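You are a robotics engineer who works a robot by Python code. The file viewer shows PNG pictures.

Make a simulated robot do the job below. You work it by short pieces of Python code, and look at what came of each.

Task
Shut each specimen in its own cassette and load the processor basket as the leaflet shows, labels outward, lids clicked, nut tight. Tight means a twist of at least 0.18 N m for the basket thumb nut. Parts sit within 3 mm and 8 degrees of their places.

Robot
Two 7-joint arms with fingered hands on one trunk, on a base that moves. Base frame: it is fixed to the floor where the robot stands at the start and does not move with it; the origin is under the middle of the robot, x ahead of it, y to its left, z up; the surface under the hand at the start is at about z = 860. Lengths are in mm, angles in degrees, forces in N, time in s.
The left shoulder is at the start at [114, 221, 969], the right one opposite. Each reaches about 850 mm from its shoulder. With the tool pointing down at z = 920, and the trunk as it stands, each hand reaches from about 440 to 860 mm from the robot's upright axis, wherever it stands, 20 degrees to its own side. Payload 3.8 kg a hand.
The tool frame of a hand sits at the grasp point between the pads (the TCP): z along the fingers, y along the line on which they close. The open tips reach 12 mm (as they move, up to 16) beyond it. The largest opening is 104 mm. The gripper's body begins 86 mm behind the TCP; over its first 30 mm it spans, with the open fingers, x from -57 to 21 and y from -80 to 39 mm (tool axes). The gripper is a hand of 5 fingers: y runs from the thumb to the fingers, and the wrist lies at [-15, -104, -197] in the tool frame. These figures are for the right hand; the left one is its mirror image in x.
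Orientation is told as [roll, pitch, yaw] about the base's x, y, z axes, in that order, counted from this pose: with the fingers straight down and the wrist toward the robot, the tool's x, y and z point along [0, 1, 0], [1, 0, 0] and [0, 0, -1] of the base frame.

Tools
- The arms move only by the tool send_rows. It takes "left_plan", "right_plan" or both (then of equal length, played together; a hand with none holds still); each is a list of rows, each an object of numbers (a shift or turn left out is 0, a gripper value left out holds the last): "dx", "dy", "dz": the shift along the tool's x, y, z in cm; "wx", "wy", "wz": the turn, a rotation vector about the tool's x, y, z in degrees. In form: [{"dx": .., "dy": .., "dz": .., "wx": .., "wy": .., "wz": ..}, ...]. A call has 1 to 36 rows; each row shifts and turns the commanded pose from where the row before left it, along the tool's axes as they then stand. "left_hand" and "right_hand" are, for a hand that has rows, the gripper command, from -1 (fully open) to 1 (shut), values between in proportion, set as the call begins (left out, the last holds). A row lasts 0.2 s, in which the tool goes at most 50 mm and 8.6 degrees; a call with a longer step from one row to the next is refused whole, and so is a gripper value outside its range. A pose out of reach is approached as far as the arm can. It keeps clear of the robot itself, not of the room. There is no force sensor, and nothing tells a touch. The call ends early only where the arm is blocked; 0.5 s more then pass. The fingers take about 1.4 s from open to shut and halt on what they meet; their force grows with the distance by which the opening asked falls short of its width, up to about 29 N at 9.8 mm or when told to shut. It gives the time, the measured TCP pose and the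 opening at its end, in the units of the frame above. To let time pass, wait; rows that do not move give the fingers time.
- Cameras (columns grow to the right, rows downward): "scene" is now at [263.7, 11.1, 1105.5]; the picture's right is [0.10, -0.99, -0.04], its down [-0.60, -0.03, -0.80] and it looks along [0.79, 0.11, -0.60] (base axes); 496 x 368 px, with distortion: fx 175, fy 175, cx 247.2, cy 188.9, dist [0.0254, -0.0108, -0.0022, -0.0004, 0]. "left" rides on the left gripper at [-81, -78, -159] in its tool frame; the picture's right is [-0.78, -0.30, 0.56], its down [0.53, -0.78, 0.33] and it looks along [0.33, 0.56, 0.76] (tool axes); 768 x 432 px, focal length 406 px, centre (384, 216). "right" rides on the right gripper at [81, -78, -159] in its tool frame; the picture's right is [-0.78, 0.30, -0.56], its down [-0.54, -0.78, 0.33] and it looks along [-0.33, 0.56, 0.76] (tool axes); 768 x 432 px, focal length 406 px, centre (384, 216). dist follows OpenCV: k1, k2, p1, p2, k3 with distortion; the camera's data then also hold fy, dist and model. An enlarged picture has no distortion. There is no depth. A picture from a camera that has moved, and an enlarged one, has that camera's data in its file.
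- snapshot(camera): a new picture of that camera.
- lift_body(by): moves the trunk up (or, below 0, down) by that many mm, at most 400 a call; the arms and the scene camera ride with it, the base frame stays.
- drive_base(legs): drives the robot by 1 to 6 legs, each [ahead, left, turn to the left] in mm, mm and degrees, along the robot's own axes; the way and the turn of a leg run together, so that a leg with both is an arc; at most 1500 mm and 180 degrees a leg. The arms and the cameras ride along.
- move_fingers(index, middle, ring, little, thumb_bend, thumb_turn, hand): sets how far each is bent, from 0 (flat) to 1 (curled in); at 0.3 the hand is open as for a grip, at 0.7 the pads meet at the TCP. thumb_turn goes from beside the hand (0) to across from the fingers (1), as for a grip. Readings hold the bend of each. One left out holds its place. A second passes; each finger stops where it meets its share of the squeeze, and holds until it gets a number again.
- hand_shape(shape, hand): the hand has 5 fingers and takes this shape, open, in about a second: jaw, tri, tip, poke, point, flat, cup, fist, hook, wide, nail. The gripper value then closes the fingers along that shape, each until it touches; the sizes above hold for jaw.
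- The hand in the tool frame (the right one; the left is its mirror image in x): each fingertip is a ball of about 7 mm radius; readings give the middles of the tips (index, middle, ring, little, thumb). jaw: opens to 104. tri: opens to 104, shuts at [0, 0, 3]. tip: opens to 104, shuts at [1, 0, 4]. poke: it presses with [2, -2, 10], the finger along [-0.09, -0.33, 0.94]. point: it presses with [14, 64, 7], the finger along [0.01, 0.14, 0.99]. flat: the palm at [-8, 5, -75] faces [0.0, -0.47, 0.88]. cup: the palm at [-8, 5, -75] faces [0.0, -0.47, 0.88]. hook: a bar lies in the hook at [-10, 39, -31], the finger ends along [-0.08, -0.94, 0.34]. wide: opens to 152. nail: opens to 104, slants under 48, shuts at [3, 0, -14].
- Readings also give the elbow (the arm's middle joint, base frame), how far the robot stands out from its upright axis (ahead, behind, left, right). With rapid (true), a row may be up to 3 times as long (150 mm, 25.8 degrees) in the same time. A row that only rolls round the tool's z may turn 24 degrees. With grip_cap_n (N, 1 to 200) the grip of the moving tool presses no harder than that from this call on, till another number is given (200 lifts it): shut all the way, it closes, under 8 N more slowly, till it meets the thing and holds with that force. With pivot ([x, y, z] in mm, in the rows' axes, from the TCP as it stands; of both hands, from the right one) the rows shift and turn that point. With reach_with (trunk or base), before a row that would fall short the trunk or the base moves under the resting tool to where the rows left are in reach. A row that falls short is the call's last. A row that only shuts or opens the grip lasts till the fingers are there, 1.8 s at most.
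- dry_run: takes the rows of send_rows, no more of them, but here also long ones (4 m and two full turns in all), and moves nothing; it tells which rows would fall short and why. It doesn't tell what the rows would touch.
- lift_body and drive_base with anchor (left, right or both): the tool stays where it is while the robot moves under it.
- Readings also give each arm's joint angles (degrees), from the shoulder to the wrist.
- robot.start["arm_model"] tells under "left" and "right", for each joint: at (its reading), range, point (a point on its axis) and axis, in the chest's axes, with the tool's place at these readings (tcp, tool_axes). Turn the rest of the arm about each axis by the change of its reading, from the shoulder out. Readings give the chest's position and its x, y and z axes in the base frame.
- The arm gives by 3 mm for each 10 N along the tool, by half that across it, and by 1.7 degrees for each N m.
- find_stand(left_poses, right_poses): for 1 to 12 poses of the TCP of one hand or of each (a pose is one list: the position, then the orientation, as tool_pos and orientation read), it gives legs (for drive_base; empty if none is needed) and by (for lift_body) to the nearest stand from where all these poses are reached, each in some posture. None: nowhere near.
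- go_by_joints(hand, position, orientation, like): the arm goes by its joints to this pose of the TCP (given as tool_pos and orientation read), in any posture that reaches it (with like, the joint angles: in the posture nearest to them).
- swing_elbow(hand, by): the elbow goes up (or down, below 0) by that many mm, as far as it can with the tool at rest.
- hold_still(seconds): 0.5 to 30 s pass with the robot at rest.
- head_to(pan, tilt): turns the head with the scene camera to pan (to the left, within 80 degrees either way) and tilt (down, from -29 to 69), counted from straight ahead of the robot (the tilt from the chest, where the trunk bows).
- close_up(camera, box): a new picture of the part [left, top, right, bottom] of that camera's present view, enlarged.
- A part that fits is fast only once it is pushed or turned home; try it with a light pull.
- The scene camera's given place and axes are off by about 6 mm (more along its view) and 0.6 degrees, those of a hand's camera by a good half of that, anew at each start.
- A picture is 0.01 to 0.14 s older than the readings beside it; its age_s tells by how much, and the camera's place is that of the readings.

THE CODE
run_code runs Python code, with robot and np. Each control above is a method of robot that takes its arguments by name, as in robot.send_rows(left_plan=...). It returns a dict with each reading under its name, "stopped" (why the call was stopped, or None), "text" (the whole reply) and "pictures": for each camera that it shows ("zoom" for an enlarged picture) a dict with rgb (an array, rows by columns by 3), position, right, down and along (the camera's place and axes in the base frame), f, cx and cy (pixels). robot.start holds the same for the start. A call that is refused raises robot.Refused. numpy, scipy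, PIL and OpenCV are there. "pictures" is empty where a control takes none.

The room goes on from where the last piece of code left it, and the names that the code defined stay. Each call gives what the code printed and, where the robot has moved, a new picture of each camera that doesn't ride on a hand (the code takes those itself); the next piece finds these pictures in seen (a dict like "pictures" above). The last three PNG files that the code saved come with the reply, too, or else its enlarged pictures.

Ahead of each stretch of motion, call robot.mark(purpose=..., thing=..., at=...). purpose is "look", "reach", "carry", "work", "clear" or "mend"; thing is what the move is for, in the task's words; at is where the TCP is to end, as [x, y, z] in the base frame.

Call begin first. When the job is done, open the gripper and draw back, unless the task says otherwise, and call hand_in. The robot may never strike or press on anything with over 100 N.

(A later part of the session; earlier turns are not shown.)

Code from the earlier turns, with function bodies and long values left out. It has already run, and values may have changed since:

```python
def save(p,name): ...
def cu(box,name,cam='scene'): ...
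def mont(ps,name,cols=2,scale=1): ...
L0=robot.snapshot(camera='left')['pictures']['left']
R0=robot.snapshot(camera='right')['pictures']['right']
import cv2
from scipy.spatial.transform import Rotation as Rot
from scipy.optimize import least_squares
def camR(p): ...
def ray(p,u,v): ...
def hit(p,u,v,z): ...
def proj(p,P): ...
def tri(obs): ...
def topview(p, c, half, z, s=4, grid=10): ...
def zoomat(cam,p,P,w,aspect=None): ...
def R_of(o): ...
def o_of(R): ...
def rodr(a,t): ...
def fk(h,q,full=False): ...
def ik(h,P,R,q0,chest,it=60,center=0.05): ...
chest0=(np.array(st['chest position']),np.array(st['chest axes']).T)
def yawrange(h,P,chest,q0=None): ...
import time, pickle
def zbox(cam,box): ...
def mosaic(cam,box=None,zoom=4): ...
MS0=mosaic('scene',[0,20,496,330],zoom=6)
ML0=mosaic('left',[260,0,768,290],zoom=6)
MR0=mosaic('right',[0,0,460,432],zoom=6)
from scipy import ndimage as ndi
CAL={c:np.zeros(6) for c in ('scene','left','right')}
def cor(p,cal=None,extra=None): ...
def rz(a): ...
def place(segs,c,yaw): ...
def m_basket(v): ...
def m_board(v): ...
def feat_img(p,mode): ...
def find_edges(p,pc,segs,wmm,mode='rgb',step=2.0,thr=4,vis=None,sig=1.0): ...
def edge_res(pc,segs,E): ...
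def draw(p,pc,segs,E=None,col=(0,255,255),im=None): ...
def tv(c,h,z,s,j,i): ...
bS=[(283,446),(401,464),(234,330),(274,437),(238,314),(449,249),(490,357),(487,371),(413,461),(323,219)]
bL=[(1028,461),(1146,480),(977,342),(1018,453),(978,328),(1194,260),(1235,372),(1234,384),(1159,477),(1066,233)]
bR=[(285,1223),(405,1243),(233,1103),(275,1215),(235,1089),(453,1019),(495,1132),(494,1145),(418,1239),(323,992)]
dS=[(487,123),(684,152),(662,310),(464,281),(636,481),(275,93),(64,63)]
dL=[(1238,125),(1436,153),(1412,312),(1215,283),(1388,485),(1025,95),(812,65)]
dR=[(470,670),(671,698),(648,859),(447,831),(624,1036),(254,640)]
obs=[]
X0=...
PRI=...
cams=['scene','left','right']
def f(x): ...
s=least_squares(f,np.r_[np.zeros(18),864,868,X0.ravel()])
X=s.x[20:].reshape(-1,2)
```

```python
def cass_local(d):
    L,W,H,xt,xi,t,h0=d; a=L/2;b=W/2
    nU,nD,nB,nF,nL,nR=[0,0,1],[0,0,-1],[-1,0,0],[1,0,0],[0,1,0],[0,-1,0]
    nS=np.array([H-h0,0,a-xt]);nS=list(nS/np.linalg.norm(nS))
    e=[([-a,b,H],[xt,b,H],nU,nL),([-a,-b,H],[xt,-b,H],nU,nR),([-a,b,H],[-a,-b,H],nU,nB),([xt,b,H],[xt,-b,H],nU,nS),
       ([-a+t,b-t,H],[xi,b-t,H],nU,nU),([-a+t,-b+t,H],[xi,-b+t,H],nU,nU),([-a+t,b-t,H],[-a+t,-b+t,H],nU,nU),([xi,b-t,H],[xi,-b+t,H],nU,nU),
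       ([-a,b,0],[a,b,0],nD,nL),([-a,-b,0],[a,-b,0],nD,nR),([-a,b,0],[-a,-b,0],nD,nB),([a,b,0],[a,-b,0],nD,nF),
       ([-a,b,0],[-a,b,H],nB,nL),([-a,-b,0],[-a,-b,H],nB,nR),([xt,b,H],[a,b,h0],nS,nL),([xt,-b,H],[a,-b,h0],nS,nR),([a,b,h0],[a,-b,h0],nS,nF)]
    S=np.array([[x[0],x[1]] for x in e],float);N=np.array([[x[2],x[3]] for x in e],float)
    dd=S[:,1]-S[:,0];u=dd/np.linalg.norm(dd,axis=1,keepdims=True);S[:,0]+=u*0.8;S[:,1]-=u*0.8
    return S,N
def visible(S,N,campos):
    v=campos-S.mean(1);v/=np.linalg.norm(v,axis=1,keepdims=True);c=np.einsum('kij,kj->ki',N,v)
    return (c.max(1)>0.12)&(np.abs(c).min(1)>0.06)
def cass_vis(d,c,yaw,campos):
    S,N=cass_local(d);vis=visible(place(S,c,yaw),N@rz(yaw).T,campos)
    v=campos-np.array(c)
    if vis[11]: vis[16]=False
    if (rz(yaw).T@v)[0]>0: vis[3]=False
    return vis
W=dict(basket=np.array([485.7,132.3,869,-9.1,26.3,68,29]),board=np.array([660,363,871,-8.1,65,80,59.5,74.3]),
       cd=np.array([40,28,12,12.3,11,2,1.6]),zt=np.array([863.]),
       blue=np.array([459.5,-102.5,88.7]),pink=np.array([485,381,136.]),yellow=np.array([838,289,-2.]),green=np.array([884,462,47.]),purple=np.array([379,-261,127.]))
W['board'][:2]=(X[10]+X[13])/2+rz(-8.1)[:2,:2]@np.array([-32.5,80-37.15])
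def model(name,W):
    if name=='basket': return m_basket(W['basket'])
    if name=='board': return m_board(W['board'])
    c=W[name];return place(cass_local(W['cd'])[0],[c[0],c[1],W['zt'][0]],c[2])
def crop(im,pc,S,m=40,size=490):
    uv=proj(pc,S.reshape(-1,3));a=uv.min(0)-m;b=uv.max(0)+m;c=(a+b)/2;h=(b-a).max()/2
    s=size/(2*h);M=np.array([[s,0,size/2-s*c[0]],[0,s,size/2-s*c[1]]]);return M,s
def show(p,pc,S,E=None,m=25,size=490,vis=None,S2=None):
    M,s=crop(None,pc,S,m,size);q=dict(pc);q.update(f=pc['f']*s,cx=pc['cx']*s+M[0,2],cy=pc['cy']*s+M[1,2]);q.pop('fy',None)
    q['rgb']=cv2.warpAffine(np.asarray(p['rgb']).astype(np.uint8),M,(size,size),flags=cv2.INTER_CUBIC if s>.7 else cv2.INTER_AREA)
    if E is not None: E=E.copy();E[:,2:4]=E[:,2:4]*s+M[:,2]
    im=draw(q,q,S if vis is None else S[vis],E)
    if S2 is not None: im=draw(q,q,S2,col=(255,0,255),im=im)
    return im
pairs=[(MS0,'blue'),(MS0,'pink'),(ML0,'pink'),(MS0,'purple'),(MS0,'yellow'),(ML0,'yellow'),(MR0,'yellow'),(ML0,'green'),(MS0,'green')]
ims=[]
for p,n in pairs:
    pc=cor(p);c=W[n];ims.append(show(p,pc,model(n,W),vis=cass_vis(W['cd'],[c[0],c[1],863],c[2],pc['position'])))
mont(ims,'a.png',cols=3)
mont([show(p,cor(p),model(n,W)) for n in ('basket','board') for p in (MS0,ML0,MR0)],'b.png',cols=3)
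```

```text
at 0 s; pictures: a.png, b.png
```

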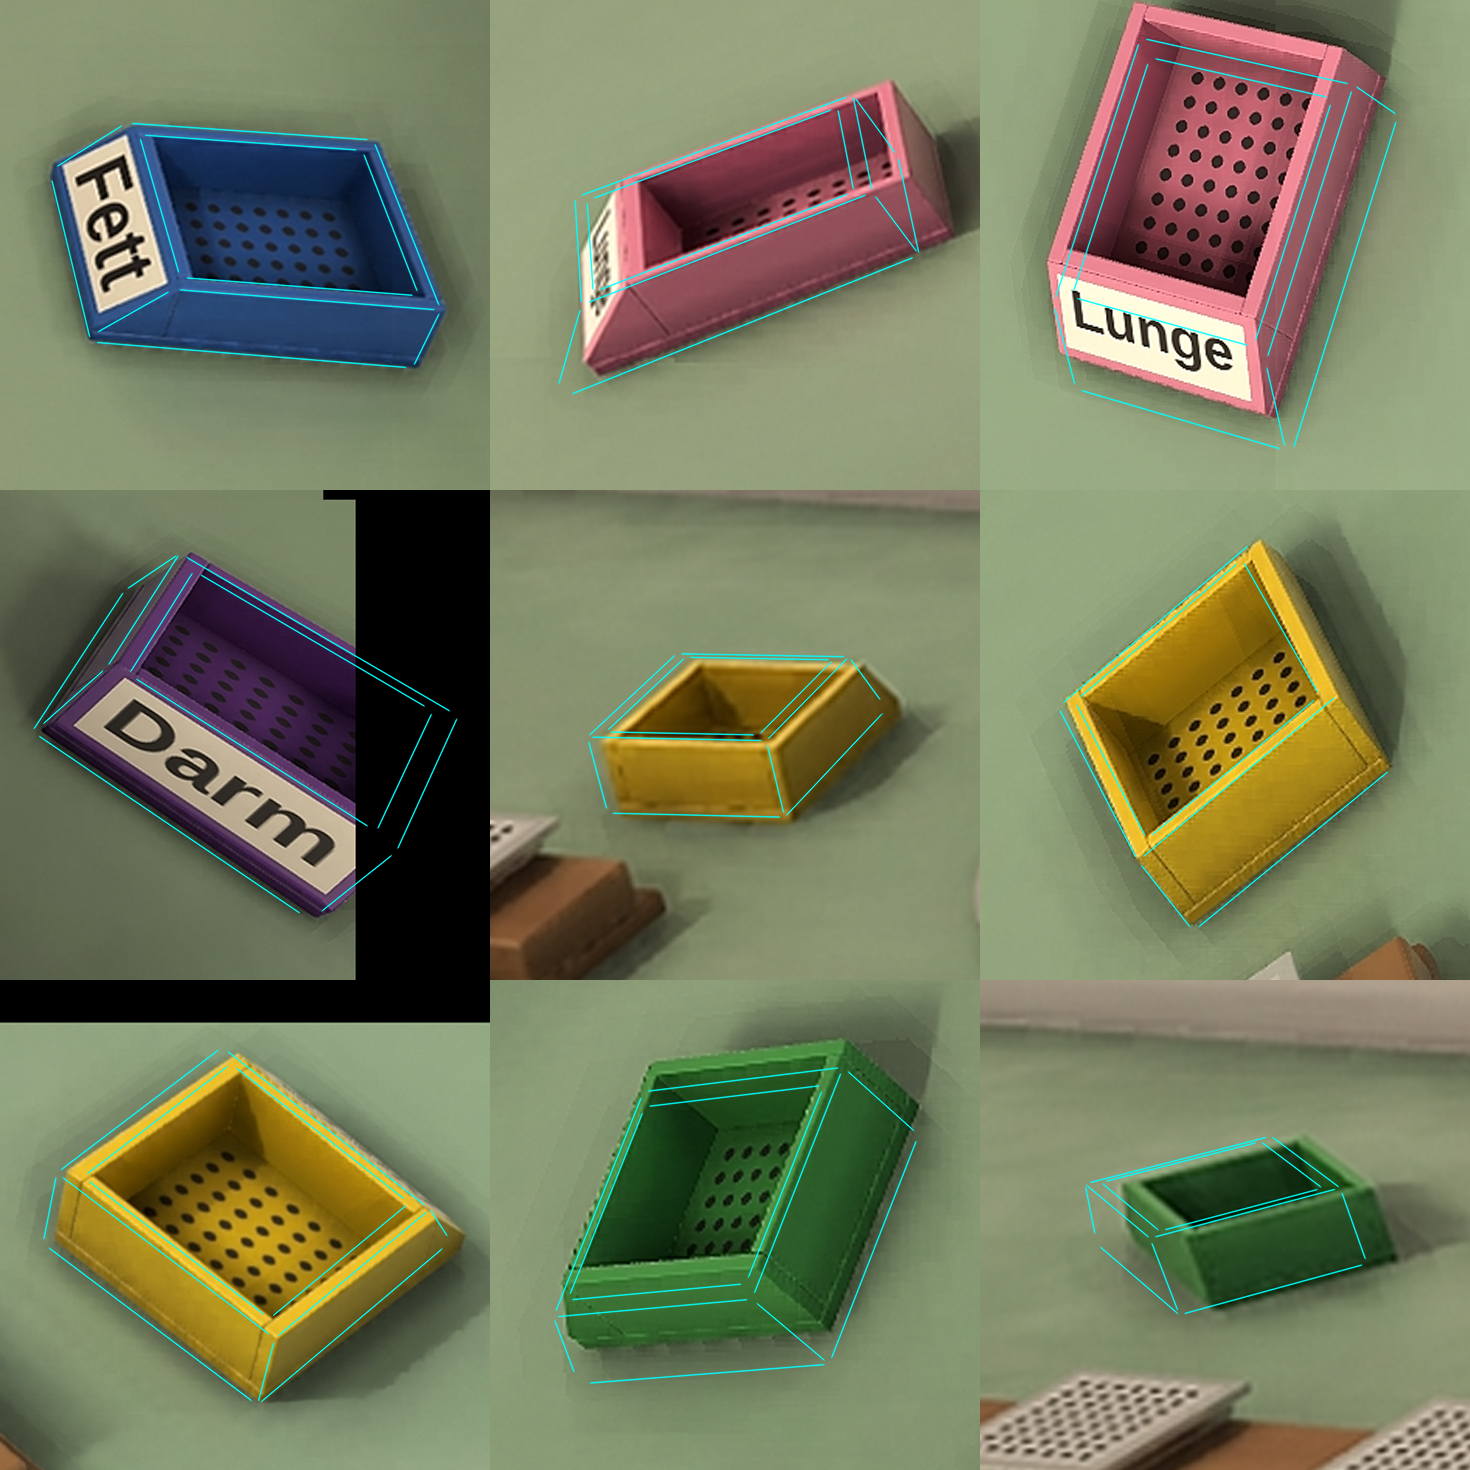

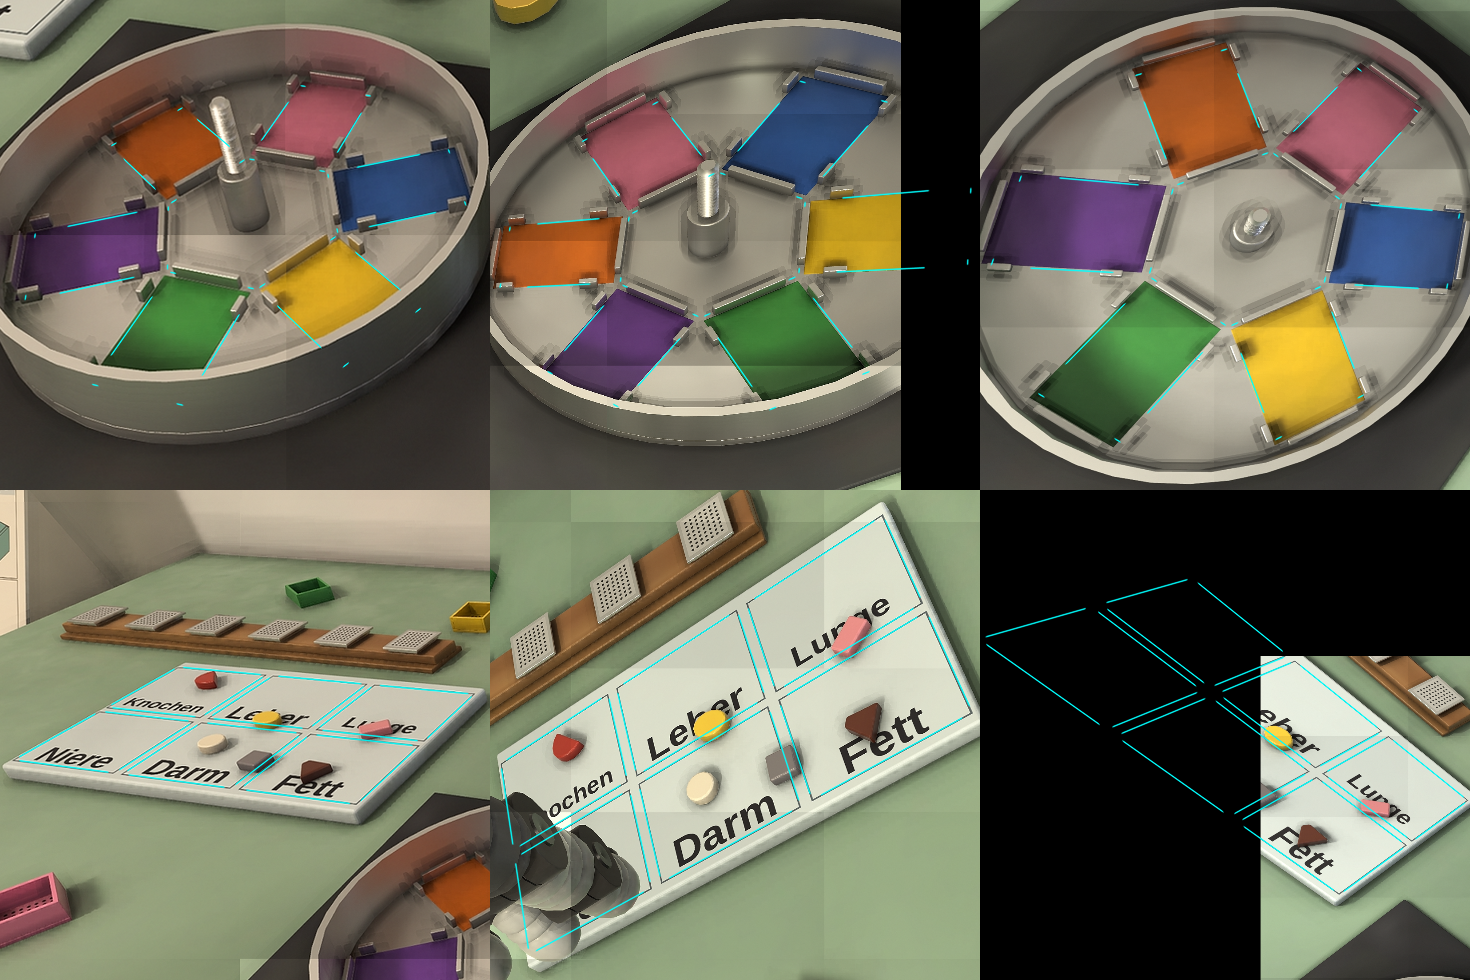

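```python
def grad_imgs(p,sig,box=None,mode='rgb'):
    a=feat_img(p,mode); x0,y0,x1,y1=box; a=a[y0:y1,x0:x1]
    a=cv2.GaussianBlur(a,(0,0),sig).reshape(a.shape[0],a.shape[1],-1)
    return np.gradient(a,axis=1)*sig,np.gradient(a,axis=0)*sig
def coarse(p,pc,Sloc,c,yaw,rng=6,stp=0.5,yr=6,ys=1.5,mode='rgb',cap=12):
    Hh,Ww=p['rgb'].shape[:2]
    uv=proj(pc,place(Sloc,c,yaw).reshape(-1,3));dep=(np.array(c)-pc['position'])@pc['along'];k=pc['f']/dep
    m=(rng*1.6+6)*k*1.5;box=[int(max(0,uv[:,0].min()-m)),int(max(0,uv[:,1].min()-m)),int(min(Ww,uv[:,0].max()+m)),int(min(Hh,uv[:,1].max()+m))]
    gx,gy=grad_imgs(p,max(1,0.6*stp*k),box,mode)
    best=(-1,);g=np.arange(-rng,rng+.01,stp);D=np.stack(np.meshgrid(g,g,[0.],indexing='ij'),-1).reshape(-1,3)
    for dy in np.arange(-yr,yr+.01,ys):
        S=place(Sloc,c,yaw+dy);P=[];Nn=[]
        for A,B in S:
            n=max(1,int(np.linalg.norm(B-A)/3));t=proj(pc,B)-proj(pc,A);t/=np.linalg.norm(t)
            for s in (np.arange(n)+.5)/n: P.append(A+(B-A)*s);Nn.append([-t[1],t[0]])
        P=np.array(P);Nn=np.array(Nn);u=(proj(pc,P[None]+D[:,None])-box[:2]).astype(np.float32)
        a=cv2.remap(gx,u[...,0],u[...,1],cv2.INTER_LINEAR).reshape(len(D),len(P),-1);b=cv2.remap(gy,u[...,0],u[...,1],cv2.INTER_LINEAR).reshape(len(D),len(P),-1)
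        sc=np.sqrt(np.minimum(np.linalg.norm(a*Nn[None,:,0:1]+b*Nn[None,:,1:2],axis=2),cap)).mean(1);i=sc.argmax()
        if sc[i]>best[0]: best=(sc[i],np.array(c)+D[i],yaw+dy)
    return best
for p,n in [(MS0,'blue'),(ML0,'pink'),(MS0,'purple'),(ML0,'yellow'),(ML0,'green')]:
    pc=cor(p);c=W[n];vis=cass_vis(W['cd'],[c[0],c[1],863],c[2],pc['position'])
    b=coarse(p,pc,cass_local(W['cd'])[0][vis],[c[0],c[1],863],c[2]);print(n,b);W[n]=np.r_[b[1][:2],b[2]]
W['basket'][4:6]=[28,70.5]
GN={}   # pose noise of each group of pictures
SIGP=np.array([.3,.3,.3,.04,.04,.04])
def corg(p): return cor(p,None,GN.get(p.get('grp')))
def getE(p,n,w):
    pc=corg(p);S=model(n,W)
    if n=='basket': return find_edges(p,pc,S,w,'chroma',step=2.5,thr=5)
    if n=='board': return find_edges(p,pc,S,w,'line',step=9,thr=5)
    c=W[n];return find_edges(p,pc,S,w,'rgb',step=3.5,thr=5,vis=cass_vis(W['cd'],[c[0],c[1],W['zt'][0]],c[2],pc['position']))
def BA(items,free,freecal=('scene','left','right'),pts=(),verbose=True):
    """items: (picture,name,E)"""
    grps=sorted({p['grp'] for p,_,_ in items}|{p['grp'] for p,_,_,_ in pts})
    x0=np.concatenate([CAL[c] for c in freecal]+[GN.get(g,np.zeros(6)) for g in grps]+[W[n] for n in free])
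    def unpack(x):
        cal=dict(CAL);gn={};w=dict(W);i=0
        for c in freecal: cal[c]=x[i:i+6];i+=6
        for g in grps: gn[g]=x[i:i+6];i+=6
        for n in free: w[n]=x[i:i+len(W[n])];i+=len(W[n])
        return cal,gn,w
    def rob(r,s): return np.sign(r)*np.sqrt(np.log1p((r/s)**2))*s
    def f(x,parts=False):
        cal,gn,w=unpack(x);ms={};R=[]
        for p,n,E in items:
            if n not in ms: ms[n]=model(n,w)
            R.append(edge_res(cor(p,cal[p['cam']],gn[p['grp']]),ms[n],E))
        if parts: return R
        R=[rob(r,0.2)/0.35 for r in R]
        for p,P,uv,sg in pts:
            pc=cor(p,cal[p['cam']],gn[p['grp']]);P=P(w) if callable(P) else P
            R.append((proj(pc,P)-uv)*((P-pc['position'])@pc['along'])/pc['f']/sg)
        R+= [cal[c]/PRI[c] for c in freecal]+[gn[g]/SIGP for g in grps]+[(w[n]-W[n])/20 for n in free]
        return np.concatenate(R)
    s=least_squares(f,x0,x_scale='jac',max_nfev=25)
    cal,gn,w=unpack(s.x);CAL.update(cal);GN.update(gn);W.update(w)
    if verbose:
        sd=np.sqrt(np.diag(np.linalg.inv(s.jac.T@s.jac)));cs,gs,ws=unpack(sd)
        for c in freecal: print(c,CAL[c],'+-',cs[c])
        for n in free: print(n,W[n],'+-',ws[n])
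        print([(p['grp'],n,len(r),round(float(np.median(np.abs(r))),2)) for (p,n,_),r in zip(items,f(s.x,True))])
MS0['grp']='S0';ML0['grp']='L0';MR0['grp']='R0'
allp=pairs+[(p,n) for n in ('basket','board') for p in (MS0,ML0,MR0)]
for w in (1.6,0.9,0.6):
    items=[(p,n,getE(p,n,w)) for p,n in allp]
    BA(items,['basket','board','cd','zt','blue','pink','yellow','green','purple'],verbose=w==0.6)
mont([show(p,corg(p),model(n,W),E) for p,n,E in items[:3]+items[5:6]+items[9:12]+items[12:14]],'a.png',cols=3)
```

```text
blue (np.float64(3.3295544685247687), array([ 459.5, -103.5,  863. ]), np.float64(87.2))
pink (np.float64(3.336667112345526), array([490., 380., 863.]), np.float64(134.5))
purple (np.float64(2.152273601033068), array([ 380. , -263.5,  863. ]), np.float64(127.0))
yellow (np.float64(3.4335912858746687), array([838., 288., 863.]), np.float64(-3.5))
green (np.float64(3.387181909083572), array([888. , 460.5, 863. ]), np.float64(47.0))
scene [-0.47 -0.62 -7.54 -0.2   0.09  0.08] +- [2.1  2.27 2.12 0.05 0.12 0.1 ]
left [ 0.35 -0.94 -4.61  0.08  0.27  0.01] +- [1.62 1.74 2.08 0.1  0.08 0.12]
right [-1.92 -0.69  4.15 -0.04 -0.22 -0.2 ] +- [1.75 1.62 2.12 0.11 0.12 0.13]
basket [485.08 133.16 871.48  -9.39  27.94  69.77  28.87] +- [2.15 1.6  3.99 0.15 0.26 0.64 0.27]
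board [656.   362.89 873.32  -8.1   64.77  79.7   59.31  73.57] +- [3.33 2.46 3.98 0.15 0.6  0.73 0.55 0.68]
cd [40.67 27.79 11.71 11.69  9.51  1.91  2.78] +- [0.4  0.26 0.13 0.19 0.13 0.05 0.35]
zt [863.46] +- [4.06]
blue [ 460.12 -100.18   88.57] +- [2.13 2.93 0.35]
pink [490.06 380.4  135.45] +- [2.23 2.49 0.27]
yellow [839.07 288.38  -3.89] +- [4.84 2.23 0.24]
green [889.27 460.89  46.61] +- [5.33 3.37 0.29]
purple [ 380.16 -258.42  126.6 ] +- [2.07 4.24 0.27]
[('S0', 'blue', 71, 0.04), ('S0', 'pink', 86, 0.1), ('L0', 'pink', 69, 0.02), ('S0', 'purple', 49, 0.05), ('S0', 'yellow', 79, 0.16), ('L0', 'yellow', 67, 0.04), ('R0', 'yellow', 70, 0.04), ('L0', 'green', 79, 0.03), ('S0', 'green', 78, 0.27), ('S0', 'basket', 104, 0.07), ('L0', 'basket', 105, 0.05), ('R0', 'basket', 120, 0.04), ('S0', 'board', 141, 0.04), ('L0', 'board', 122, 0.01), ('R0', 'board', 68, 0.02)]
at 0 s; pictures: a.png
```

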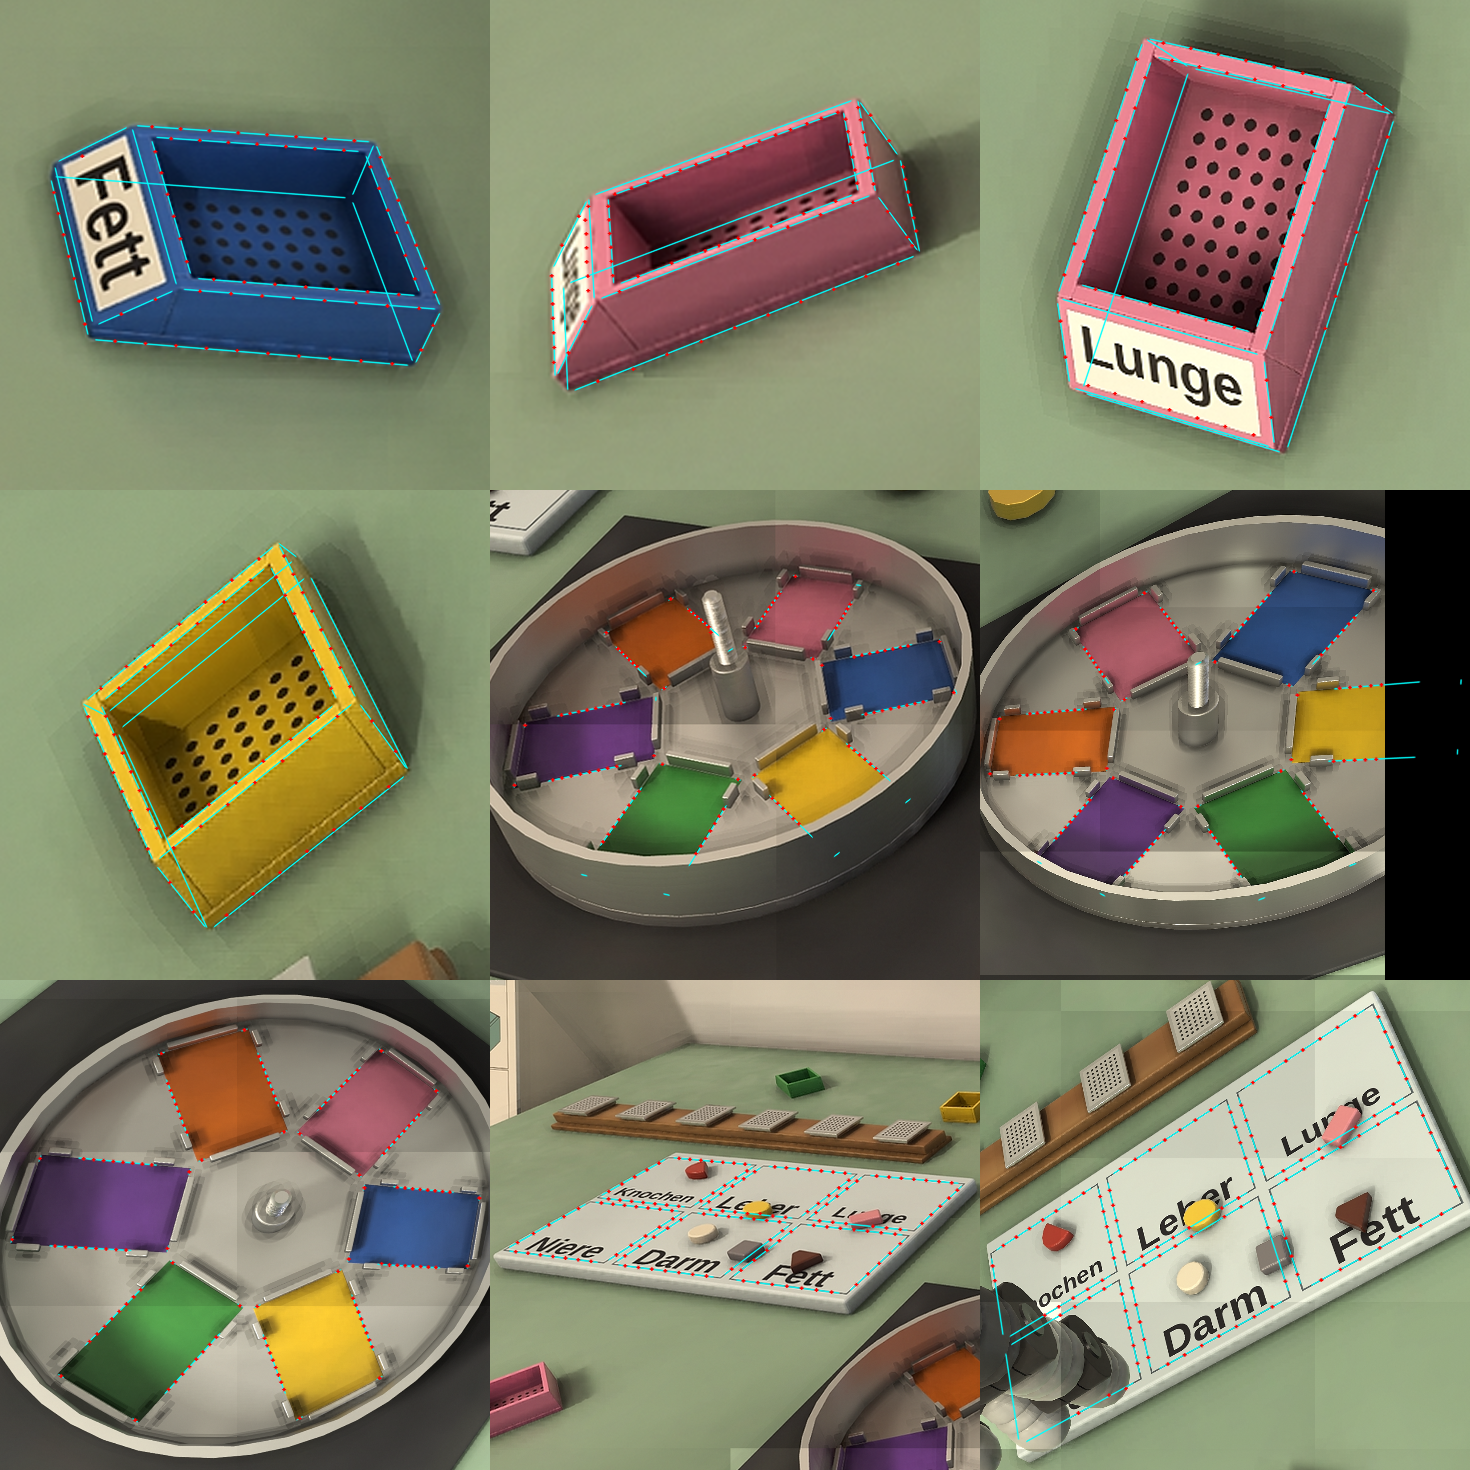

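```python
ITEMS=list(items)
LAST=dict(robot.start)
def upd(r,pr=True):
    global LAST
    LAST={**LAST,**{k:v for k,v in r.items() if k!='pictures'}}
    if r.get('stopped'): print('STOPPED',r['stopped'])
    if pr: print(r['text'])
    return r
robot.mark(purpose='reach',thing='purple cassette',at=[380,-258,900])
r=upd(robot.lift_body(by=230,anchor='both'))
r=upd(robot.head_to(pan=5,tilt=50),False)
```

```text
clock: 4.2
left_tool_pos: [377.9, 342.5, 1081.9]
left_orientation: [0.0, 0.0, 0.0]
left_opening: 103.9
left_shape: jaw
left_bend: [0.3, 0.3, 0.3, 0.3, 0.3, 0.97]
left_fingertips: [[-5.2, 57.5, 3.3], [11.1, 58.9, 4.3], [27.6, 60.5, -0.2], [42.4, 56.9, -18.6], [0.5, -59.3, 2.7]]
left_joint angles: [4.7, 49.0, 26.6, 136.7, 55.9, -102.5, 20.9]
left_elbow: [58.0, 450.1, 1048.1]
right_tool_pos: [500.6, 45.8, 1173.5]
right_orientation: [0.0, 0.0, 0.0]
right_opening: 103.7
right_shape: jaw
right_bend: [0.3, 0.3, 0.3, 0.3, 0.3, 0.97]
right_fingertips: [[6.2, 58.2, 3.4], [-11.4, 59.2, 3.7], [-28.0, 59.1, -0.3], [-42.7, 57.2, -18.9], [-0.4, -59.1, 2.3]]
right_joint angles: [108.2, 17.3, -82.8, 93.9, -111.2, 91.5, -105.1]
right_elbow: [306.1, -281.8, 1306.5]
trunk travel left (down, up): [-305.0, 151.0]
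robot x, y, heading: [-1.0, 2.2, 0.2]
stands out: [577.0, 316.0, 527.0, 342.0]
chest position: [-11.9, -0.3, 1231.7]
chest axes: [[0.998, 0.0, -0.0632], [0.0, 1.0, -0.0001], [0.0632, 0.0001, 0.998]]
head pan, tilt: [6.4, 15.2]
at 6 s; pictures: scene
```

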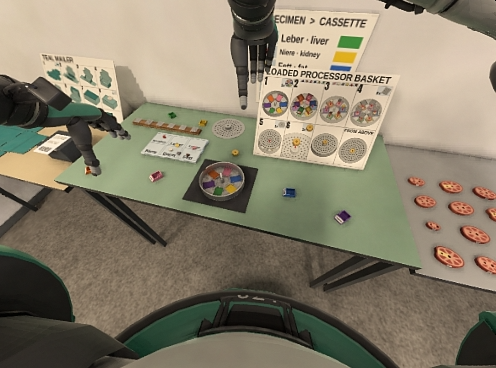

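```python
GID=[0]
def snap(cam):
    p=robot.snapshot(camera=cam)['pictures'][cam];p['cam']=cam
    p['grp']=cam[0]+str(LAST['clock']);return p
def zat(p,P,mm=None,zoom=6):
    """enlarged picture round base point P from the camera of the fresh snapshot p"""
    cam=p['cam'];pc=cor(p);uv=proj(pc,P);H,Wd=np.asarray(p['rgb']).shape[:2]
    if mm is not None:
        a=np.asarray(P,float)+np.array([[1,0,0],[0,1,0],[-1,0,0],[0,-1,0],[.7,.7,0],[-.7,.7,0],[.7,-.7,0],[-.7,-.7,0]])*mm/2
        u=proj(pc,a);e=u.max(0)-u.min(0);uv=(u.max(0)+u.min(0))/2;zoom=min(6,max(1.01,min(Wd/e[0],H/e[1])))
    w,h=Wd/zoom,H/zoom
    l=min(max(uv[0]-w/2,0),Wd-w);t=min(max(uv[1]-h/2,0),H-h)
    z=zbox(cam,[round(l),round(t),round(l+w),round(t+h)]);z['cam']=cam;z['grp']=p['grp'];return z
S1=snap('scene');print(S1['position'],S1['along'])
z1={n:zat(S1,[*W[n][:2],868]) for n in ('basket','board','blue','purple','pink','yellow')}
z1['orange']=zat(S1,[515,640,868])
mont(list(z1.values()),'a.png',cols=3)
L1=snap('left');R1=snap('right');print(L1['position'],R1['position'],L1['along'],R1['along'])
mont([topview(cor(z1['orange']),(505,630),50,863,s=6)],'b.png',cols=1)
print(hit(cor(S1),167,245,0),hit(cor(S1),310,283,0))
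```

```text
[ 106.4    7.3 1350.8] [ 0.59  0.06 -0.81]
[ 300.4  263.5 1241.5] [ 422.   126.3 1333.1] [ 0.56  0.33 -0.76] [ 0.55 -0.33 -0.76]
[507.83 678.79   0.  ] [ 339.77 -395.68    0.  ]
at 6 s; pictures: a.png, b.png
```

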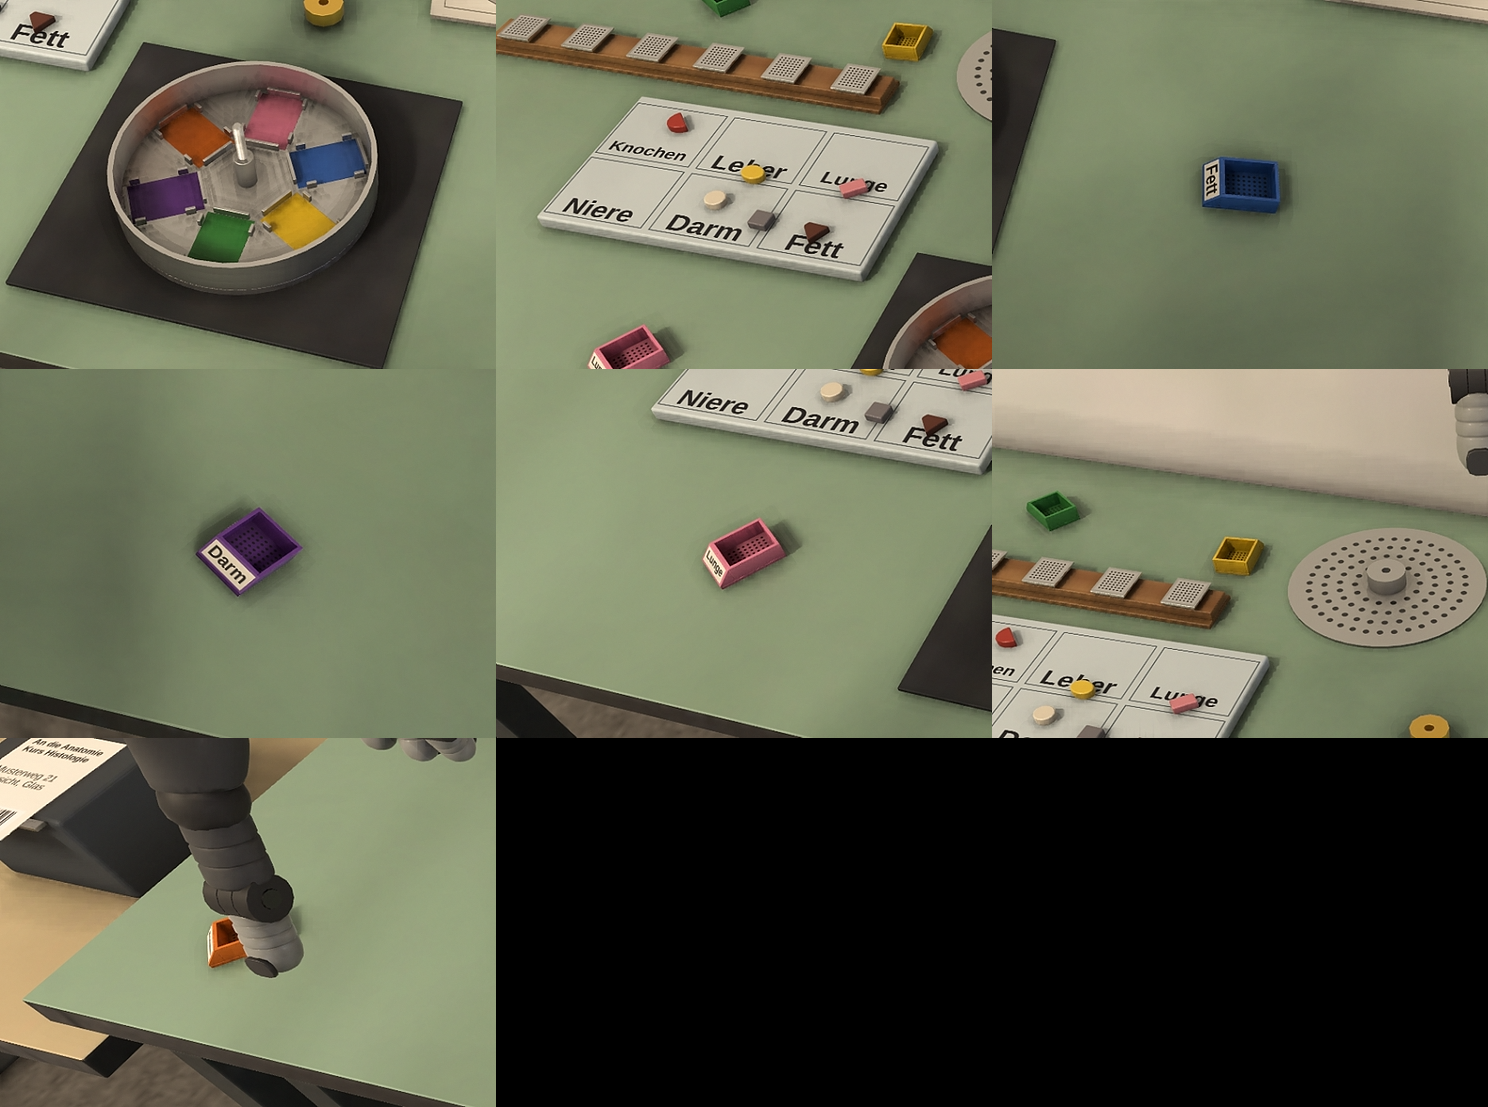

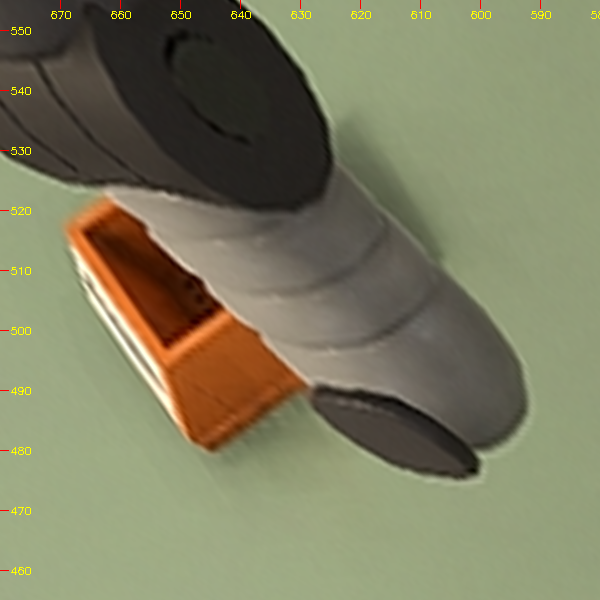

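```python
PAIRS={'left':[],'right':[]}
def addpair(h,p,rd):
    R=R_of(rd[h+'_orientation']);PAIRS[h].append((R.T@(np.array(p['position'])-np.array(rd[h+'_tool_pos'])),camR(p)@R))
addpair('left',L0,robot.start);addpair('right',R0,robot.start);addpair('left',L1,LAST);addpair('right',R1,LAST)
for n in ('basket','board','blue','purple','pink','yellow'):
    ITEMS.append((z1[n],n,getE(z1[n],n,2.0)))
FREE=['basket','board','cd','zt','blue','pink','yellow','green','purple']
BA(ITEMS,FREE,verbose=False)
ITEMS=[(p,n,getE(p,n,0.7)) for p,n,_ in ITEMS]
BA(ITEMS,FREE)
print({g:np.round(v,2) for g,v in GN.items()})
r=upd(robot.hand_shape(shape='tip',hand='right'))
S2=snap('scene');R2=snap('right');L2=snap('left')
mont([zat(S2,[480,30,1210],zoom=3),R2,L2],'a.png')
```

```text
scene [-0.48 -0.62 -7.49 -0.21  0.04  0.07] +- [1.64 1.77 1.42 0.04 0.07 0.08]
left [ 0.28 -1.06 -4.28  0.04  0.25 -0.01] +- [1.47 1.59 1.37 0.07 0.07 0.09]
right [-1.9  -0.87  4.3  -0.02 -0.25 -0.23] +- [1.44 1.4  1.43 0.09 0.1  0.1 ]
basket [485.39 133.02 871.31  -9.43  27.94  69.8   28.85] +- [1.34 1.54 2.05 0.1  0.1  0.21 0.09]
board [656.46 362.67 873.19  -8.14  64.8   79.69  59.34  73.55] +- [1.37 1.62 2.04 0.1  0.18 0.22 0.17 0.21]
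cd [40.78 27.8  11.69 11.59  9.42  1.93  2.55] +- [0.14 0.09 0.07 0.15 0.07 0.04 0.24]
zt [863.34] +- [2.06]
blue [ 460.21 -100.45   88.49] +- [1.41 1.76 0.26]
pink [490.47 380.35 135.37] +- [1.38 1.57 0.22]
yellow [839.64 288.01  -3.89] +- [1.52 1.7  0.2 ]
green [889.92 460.56  46.6 ] +- [1.71 1.84 0.26]
purple [ 380.09 -258.72  126.52] +- [1.58 1.98 0.21]
[('S0', 'blue', 74, 0.04), ('S0', 'pink', 89, 0.12), ('L0', 'pink', 74, 0.03), ('S0', 'purple', 52, 0.04), ('S0', 'yellow', 80, 0.14), ('L0', 'yellow', 67, 0.04), ('R0', 'yellow', 71, 0.04), ('L0', 'green', 81, 0.04), ('S0', 'green', 80, 0.27), ('S0', 'basket', 105, 0.06), ('L0', 'basket', 105, 0.06), ('R0', 'basket', 120, 0.03), ('S0', 'board', 141, 0.05), ('L0', 'board', 122, 0.01), ('R0', 'board', 68, 0.02), ('s5.6', 'basket', 97, 0.08), ('s5.6', 'board', 141, 0.06), ('s5.6', 'blue', 72, 0.06), ('s5.6', 'purple', 48, 0.03), ('s5.6', 'pink', 58, 0.13), ('s5.6', 'yellow', 80, 0.25)]
{'L0': array([-0.  , -0.03,  0.03,  0.01, -0.  ,  0.  ]), 'R0': array([ 0.02,  0.03, -0.04, -0.  , -0.01, -0.01]), 'S0': array([-0.01, -0.01,  0.03,  0.01,  0.01,  0.  ]), 's5.6': array([-0.  ,  0.01, -0.02, -0.01, -0.01,  0.  ])}
clock: 6.5
left_tool_pos: [379.0, 343.1, 1083.4]
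left_orientation: [0.0, -0.1, 0.0]
left_opening: 103.9
left_shape: jaw
left_bend: [0.3, 0.3, 0.3, 0.3, 0.3, 0.97]
left_fingertips: [[-5.2, 57.5, 3.3], [11.1, 58.9, 4.3], [27.6, 60.5, -0.2], [42.4, 56.9, -18.6], [0.5, -59.3, 2.7]]
left_joint angles: [4.8, 49.0, 26.6, 136.7, 56.1, -102.6, 20.9]
left_elbow: [58.0, 450.1, 1048.1]
right_tool_pos: [500.3, 45.0, 1175.3]
right_orientation: [0.0, -0.1, 0.0]
right_opening: 99.0
right_shape: tip
right_bend: [0.31, 0.92, 0.92, 0.92, 0.33, 0.97]
right_fingertips: [[-0.3, 57.2, 3.4], [-9.0, -3.0, -45.4], [-25.0, -7.4, -50.0], [-37.0, -9.6, -56.5], [-0.4, -59.1, 2.3]]
right_joint angles: [108.3, 17.2, -82.8, 93.8, -111.2, 91.6, -105.1]
right_elbow: [300.6, -281.3, 1306.2]
trunk travel left (down, up): [-305.0, 151.0]
robot x, y, heading: [-1.0, 2.2, 0.2]
stands out: [567.0, 316.0, 528.0, 342.0]
chest position: [-12.2, -0.4, 1231.7]
chest axes: [[0.998, 0.0, -0.0629], [0.0, 1.0, -0.0001], [0.0629, 0.0001, 0.998]]
head pan, tilt: [5.1, 50.1]
at 6 s; pictures: scene, a.png
```

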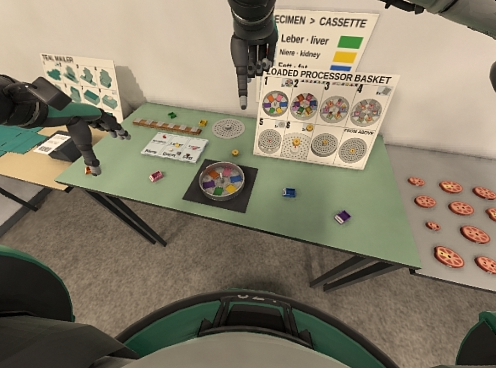

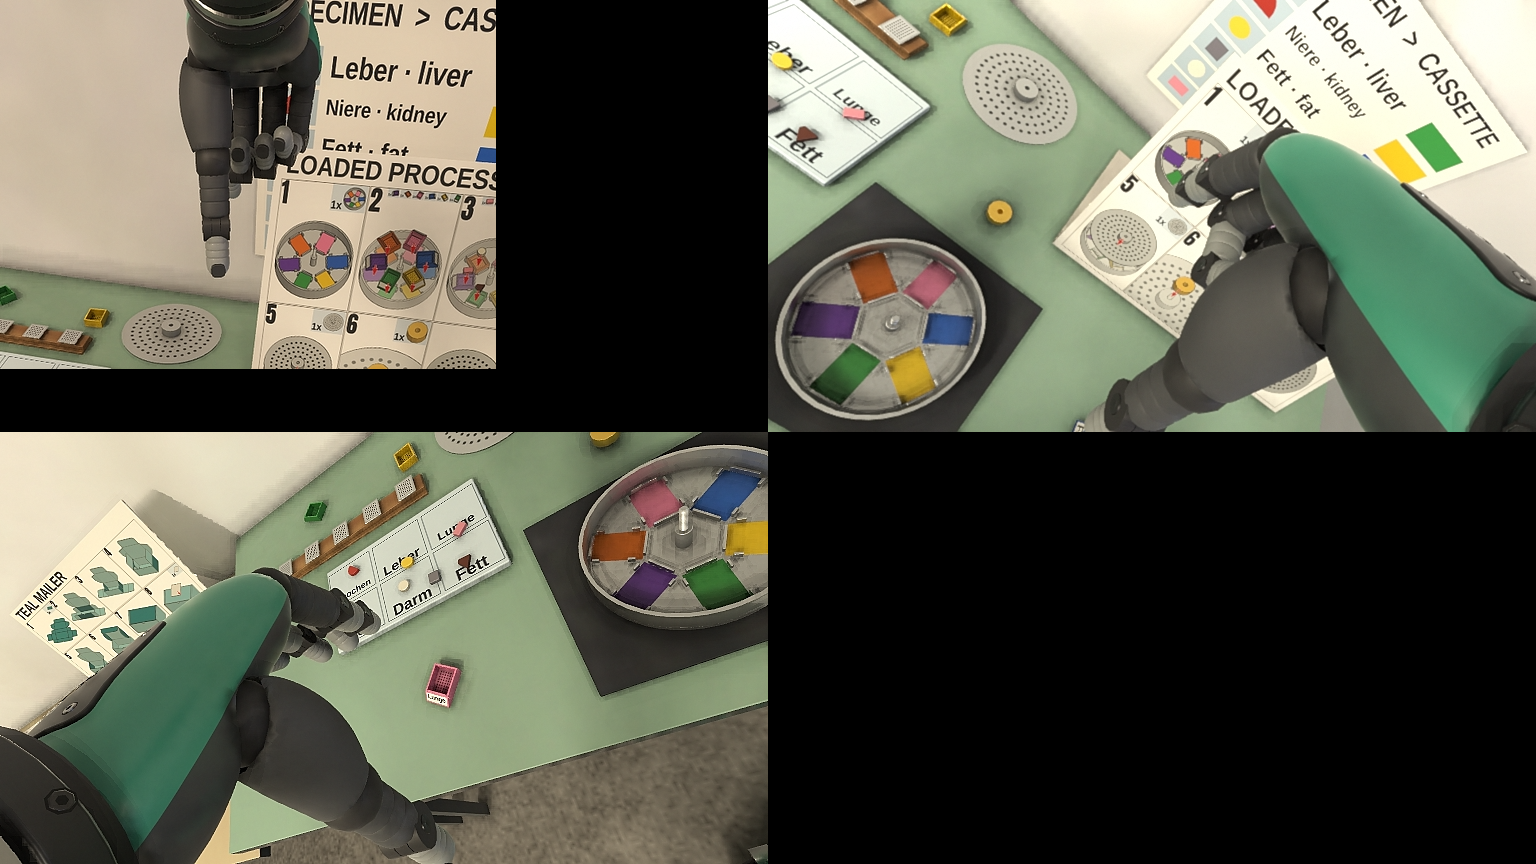

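```python
addpair('left',L2,LAST);addpair('right',R2,LAST)
def mount(h):
    nom=np.array([81. if h=='right' else -81.,-78,-159]);MX=np.diag([-1.,1,1])
    o='left' if h=='right' else 'right'
    ts=[a for a,_ in PAIRS[h]]+[MX@a for a,_ in PAIRS[o]]
    t=np.clip((np.sum(ts,0)+4*nom)/(len(ts)+4),nom-.5,nom+.5)
    C=np.mean([b for _,b in PAIRS[h]]+[MX@b@MX for _,b in PAIRS[o]],0);U,_,Vt=np.linalg.svd(C)
    return t,U@Vt
def tool_of(p):
    t,C=mount(p['cam']);R=camR(p).T@C;U,_,Vt=np.linalg.svd(R);R=U@Vt
    return np.array(p['position'])-R@t,R
print(mount('right'),[a for a,_ in PAIRS['right']],[a for a,_ in PAIRS['left']])
CMD={'left':tool_of(L2),'right':tool_of(R2)}
for h in CMD: print(h,CMD[h][0],o_of(CMD[h][1]))
def path(h,wps,v=45,w=8.3,ease=True,n=None,start=None,blend=25):
    """wps: list of (P, yaw or [r,p,yaw]); yaw is taken as written (unwrapped). Returns list of (P,o)."""
    P0,o0=start if start is not None else (CMD[h][0],ORI[h])
    Q=[np.r_[P0,o0]]+[np.r_[P,(o if np.ndim(o) else [0,0,o])] for P,o in wps];Q=np.array(Q,float)
    cost=lambda d:np.maximum(np.linalg.norm(d[...,:3],axis=-1)/v,np.linalg.norm(d[...,3:],axis=-1)/w)
    D=[Q[0]]
    for i in range(1,len(Q)):
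        if i<len(Q)-1:
            a,b=Q[i-1]-Q[i],Q[i+1]-Q[i]
            fa=min(.45,blend/max(np.linalg.norm(a[:3]),1e-6));fb=min(.45,blend/max(np.linalg.norm(b[:3]),1e-6))
            A,B=Q[i]+a*fa,Q[i]+b*fb
            for t in np.linspace(0,1,9): D.append((1-t)**2*A+2*t*(1-t)*Q[i]+t*t*B)
        else: D.append(Q[i])
    D=np.array(D);s=np.r_[0,np.cumsum(cost(np.diff(D,axis=0))+1e-9)]
    for m in range(1 if n is None else n,200):
        wt=np.ones(m)
        if ease and m>=3: wt[0]=.55;wt[-1]=.4
        if ease and m>=6: wt[-2]=.75
        if s[-1]/wt.sum()<=1.0: break
    u=np.cumsum(wt)/wt.sum()*s[-1]
    return [np.array([np.interp(x,s,D[:,k]) for k in range(6)]) for x in u]
def rows_of(h,Qs):
    P,R=CMD[h];rows=[]
    for q in Qs:
        R2=R_of(q[3:]);d=R.T@(q[:3]-P)/10;wv=Rot.from_matrix(R.T@R2).as_rotvec(degrees=True)
        rows.append(dict(dx=float(d[0]),dy=float(d[1]),dz=float(d[2]),wx=float(wv[0]),wy=float(wv[1]),wz=float(wv[2])));P,R=q[:3],R2
    return rows
ORI={h:o_of(CMD[h][1]) for h in CMD}
def brief(h):
    print(f"t={LAST['clock']} {h} pos",LAST[h+'_tool_pos'],'ori',LAST[h+'_orientation'],'open',LAST[h+'_opening'],'tips',LAST[h+'_fingertips'][0],LAST[h+'_fingertips'][4],'q',LAST[h+'_joint angles'])
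def send(plans,grip=None,cap=None,pr=True):
    """plans: {hand: list of poses}"""
    n=max(len(q) for q in plans.values());plans={h:list(q)+[q[-1]]*(n-len(q)) for h,q in plans.items()}
    for i in range(0,n,36):
        kw={}
        for h,q in plans.items():
            kw[h+'_plan']=rows_of(h,q[i:i+36])
            if grip and h in grip and i==0: kw[h+'_hand']=float(grip[h])
        if cap is not None: kw['grip_cap_n']=cap
        r=robot.send_rows(**kw);upd(r,False)
        for h,q in plans.items():
            e=q[i:i+36][-1];CMD[h]=(e[:3].copy(),R_of(e[3:]));ORI[h]=e[3:].copy()
            err=np.linalg.norm(np.array(r[h+'_tool_pos'])-e[:3])
            if err>4: print('!! off by',err)
            if pr: brief(h)
        first=r['text'].split('clock:')[0].strip()
        if first: print('NOTE',first)
        if r.get('stopped'): print(r['text']);raise RuntimeError('stopped')
    return r
def go(h,wps,g=None,cap=None,**k): return send({h:path(h,wps,**k)},None if g is None else {h:g},cap)
def dry(h,wps,**k):
    Qs=path(h,wps,**k)
    if len(Qs)>36: Qs=Qs[1::2]+[Qs[-1]]
    r=robot.dry_run(**{h+'_plan':rows_of(h,Qs)});print(len(Qs),'rows:',r['text'])
def gval(op): return 1-2*op/104
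SLOT={n:W['basket'][3]+60*k for k,n in enumerate(['pink','orange','purple','green','yellow','blue'])}
def slot(n,r=None):
    b=W['basket'];k=['pink','orange','purple','green','yellow','blue'].index(n);th=b[3]+60*k
    r=(b[4]+b[5])/2 if r is None else r
    return np.array([b[0]+r*np.cos(np.radians(th)),b[1]+r*np.sin(np.radians(th)),b[2]]),th
for n in SLOT: print(n,slot(n))
dry('right',[([380,-259,930],36.5),([380,-259,878],36.5),([380,-259,940],36.5),([468,179,960],20.6),([468,179,885],20.6)])
dry('right',[([460,-100,930],-1.5),([460,-100,878],-1.5),([460,-100,950],-1.5),([502,87,950],-159.4),([502,87,885],-159.4)])
dry('left',[([490,380,930],45.4),([490,380,878],45.4),([490,380,950],45.4),([533,125,950],-99.4),([533,125,885],-99.4)])
dry('left',[([503,637,930],37),([503,637,878],37),([503,637,950],37),([516,171,950],-39.4),([516,171,885],-39.4)])
```

```text
(array([  80.64,  -78.12, -158.56]), array([[-0.78,  0.3 , -0.56],
       [-0.53, -0.78,  0.33],
       [-0.33,  0.55,  0.76]])) [array([  80.8 ,  -78.02, -158.04]), array([  81.3 ,  -78.12, -158.04]), array([  81.3 ,  -78.12, -158.04])] [array([ -79.8 ,  -78.32, -158.94]), array([ -79.6 ,  -78.32, -158.24]), array([ -79.6 ,  -78.32, -158.34])]
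left [ 378.95  344.05 1083.2 ] [-0.01 -0.13 -0.04]
right [ 500.13   45.54 1174.75] [-0.02 -0.06 -0.05]
pink (array([533.6 , 125.02, 871.31]), np.float64(-9.427417106490433))
orange (array([516.43, 170.77, 871.31]), np.float64(50.57258289350957))
purple (array([468.22, 178.78, 871.31]), np.float64(110.57258289350956))
green (array([437.18, 141.03, 871.31]), np.float64(170.57258289350958))
yellow (array([454.35,  95.27, 871.31]), np.float64(230.57258289350958))
blue (array([502.56,  87.27, 871.31]), np.float64(290.57258289350955))
24 rows: every row is in reach
right fingertips at the last pose, as now bent (base frame): [[521.0, 199.0, 883.0], [468.0, 169.0, 931.0], [470.0, 152.0, 936.0], [472.0, 141.0, 942.0], [412.0, 157.0, 884.0]]
30 rows: right hand would fall short: row 24, 25, 26, 27, 28, 29 (row 24: joint 2, 6 at its end (1 is at the shoulder); short by 9.0 mm and 6.0 degrees; no clear posture reaches the last pose from here; it does with the base 100.0 mm ahead and 0.0 to the left and the trunk moved by -150.0; it does with the tool turned by [11.0, -28.0, 0.0] degrees about the base axes; with reach_with the robot looks for a place from which the rows are in reach)
right fingertips at the last pose, as now bent (base frame): [[447.0, 66.0, 883.0], [501.0, 96.0, 931.0], [499.0, 112.0, 936.0], [497.0, 124.0, 942.0], [556.0, 107.0, 884.0]]
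27 rows: every row is in reach
left fingertips at the last pose, as now bent (base frame): [[517.0, 68.0, 882.0], [533.0, 64.0, 881.0], [550.0, 60.0, 885.0], [565.0, 61.0, 904.0], [542.0, 182.0, 883.0]]
23 rows: every row is in reach
left fingertips at the last pose, as now bent (base frame): [[556.0, 128.0, 882.0], [567.0, 141.0, 881.0], [579.0, 153.0, 885.0], [586.0, 167.0, 904.0], [469.0, 207.0, 883.0]]
at 6 s; pictures: scene
```

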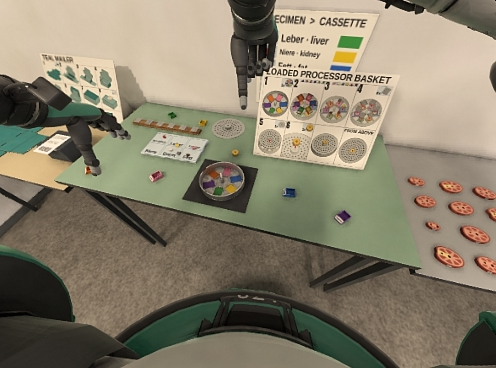

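```python
robot.mark(purpose='reach',thing='purple cassette',at=[380,-259,872])
go('right',[([385,-245,1000],33),([380.1,-258.7,912],36.5)],g=gval(48),blend=60)
R3=snap('right');addpair('right',R3,LAST);print(PAIRS['right'][-1][0],tool_of(R3)[0],o_of(tool_of(R3)[1]))
S3=snap('scene')
zp=zat(R3,[*W['purple'][:2],868],zoom=4)
mont([R3,zp,zat(S3,[*W['purple'][:2],890])],'a.png')
```

```text
t=10.2 right pos [380.9, -260.2, 911.7] ori [-0.2, 0.2, 36.4] open 48.2 tips [-0.4, 31.0, 3.0] [-0.5, -31.8, 3.7] q [81.5, 90.6, -101.4, 128.8, -109.7, 35.2, -172.9]
[  81.29  -78.36 -157.91] [ 380.57 -259.31  911.18] [-0.08  0.02 36.39]
at 10 s; pictures: scene, a.png
```

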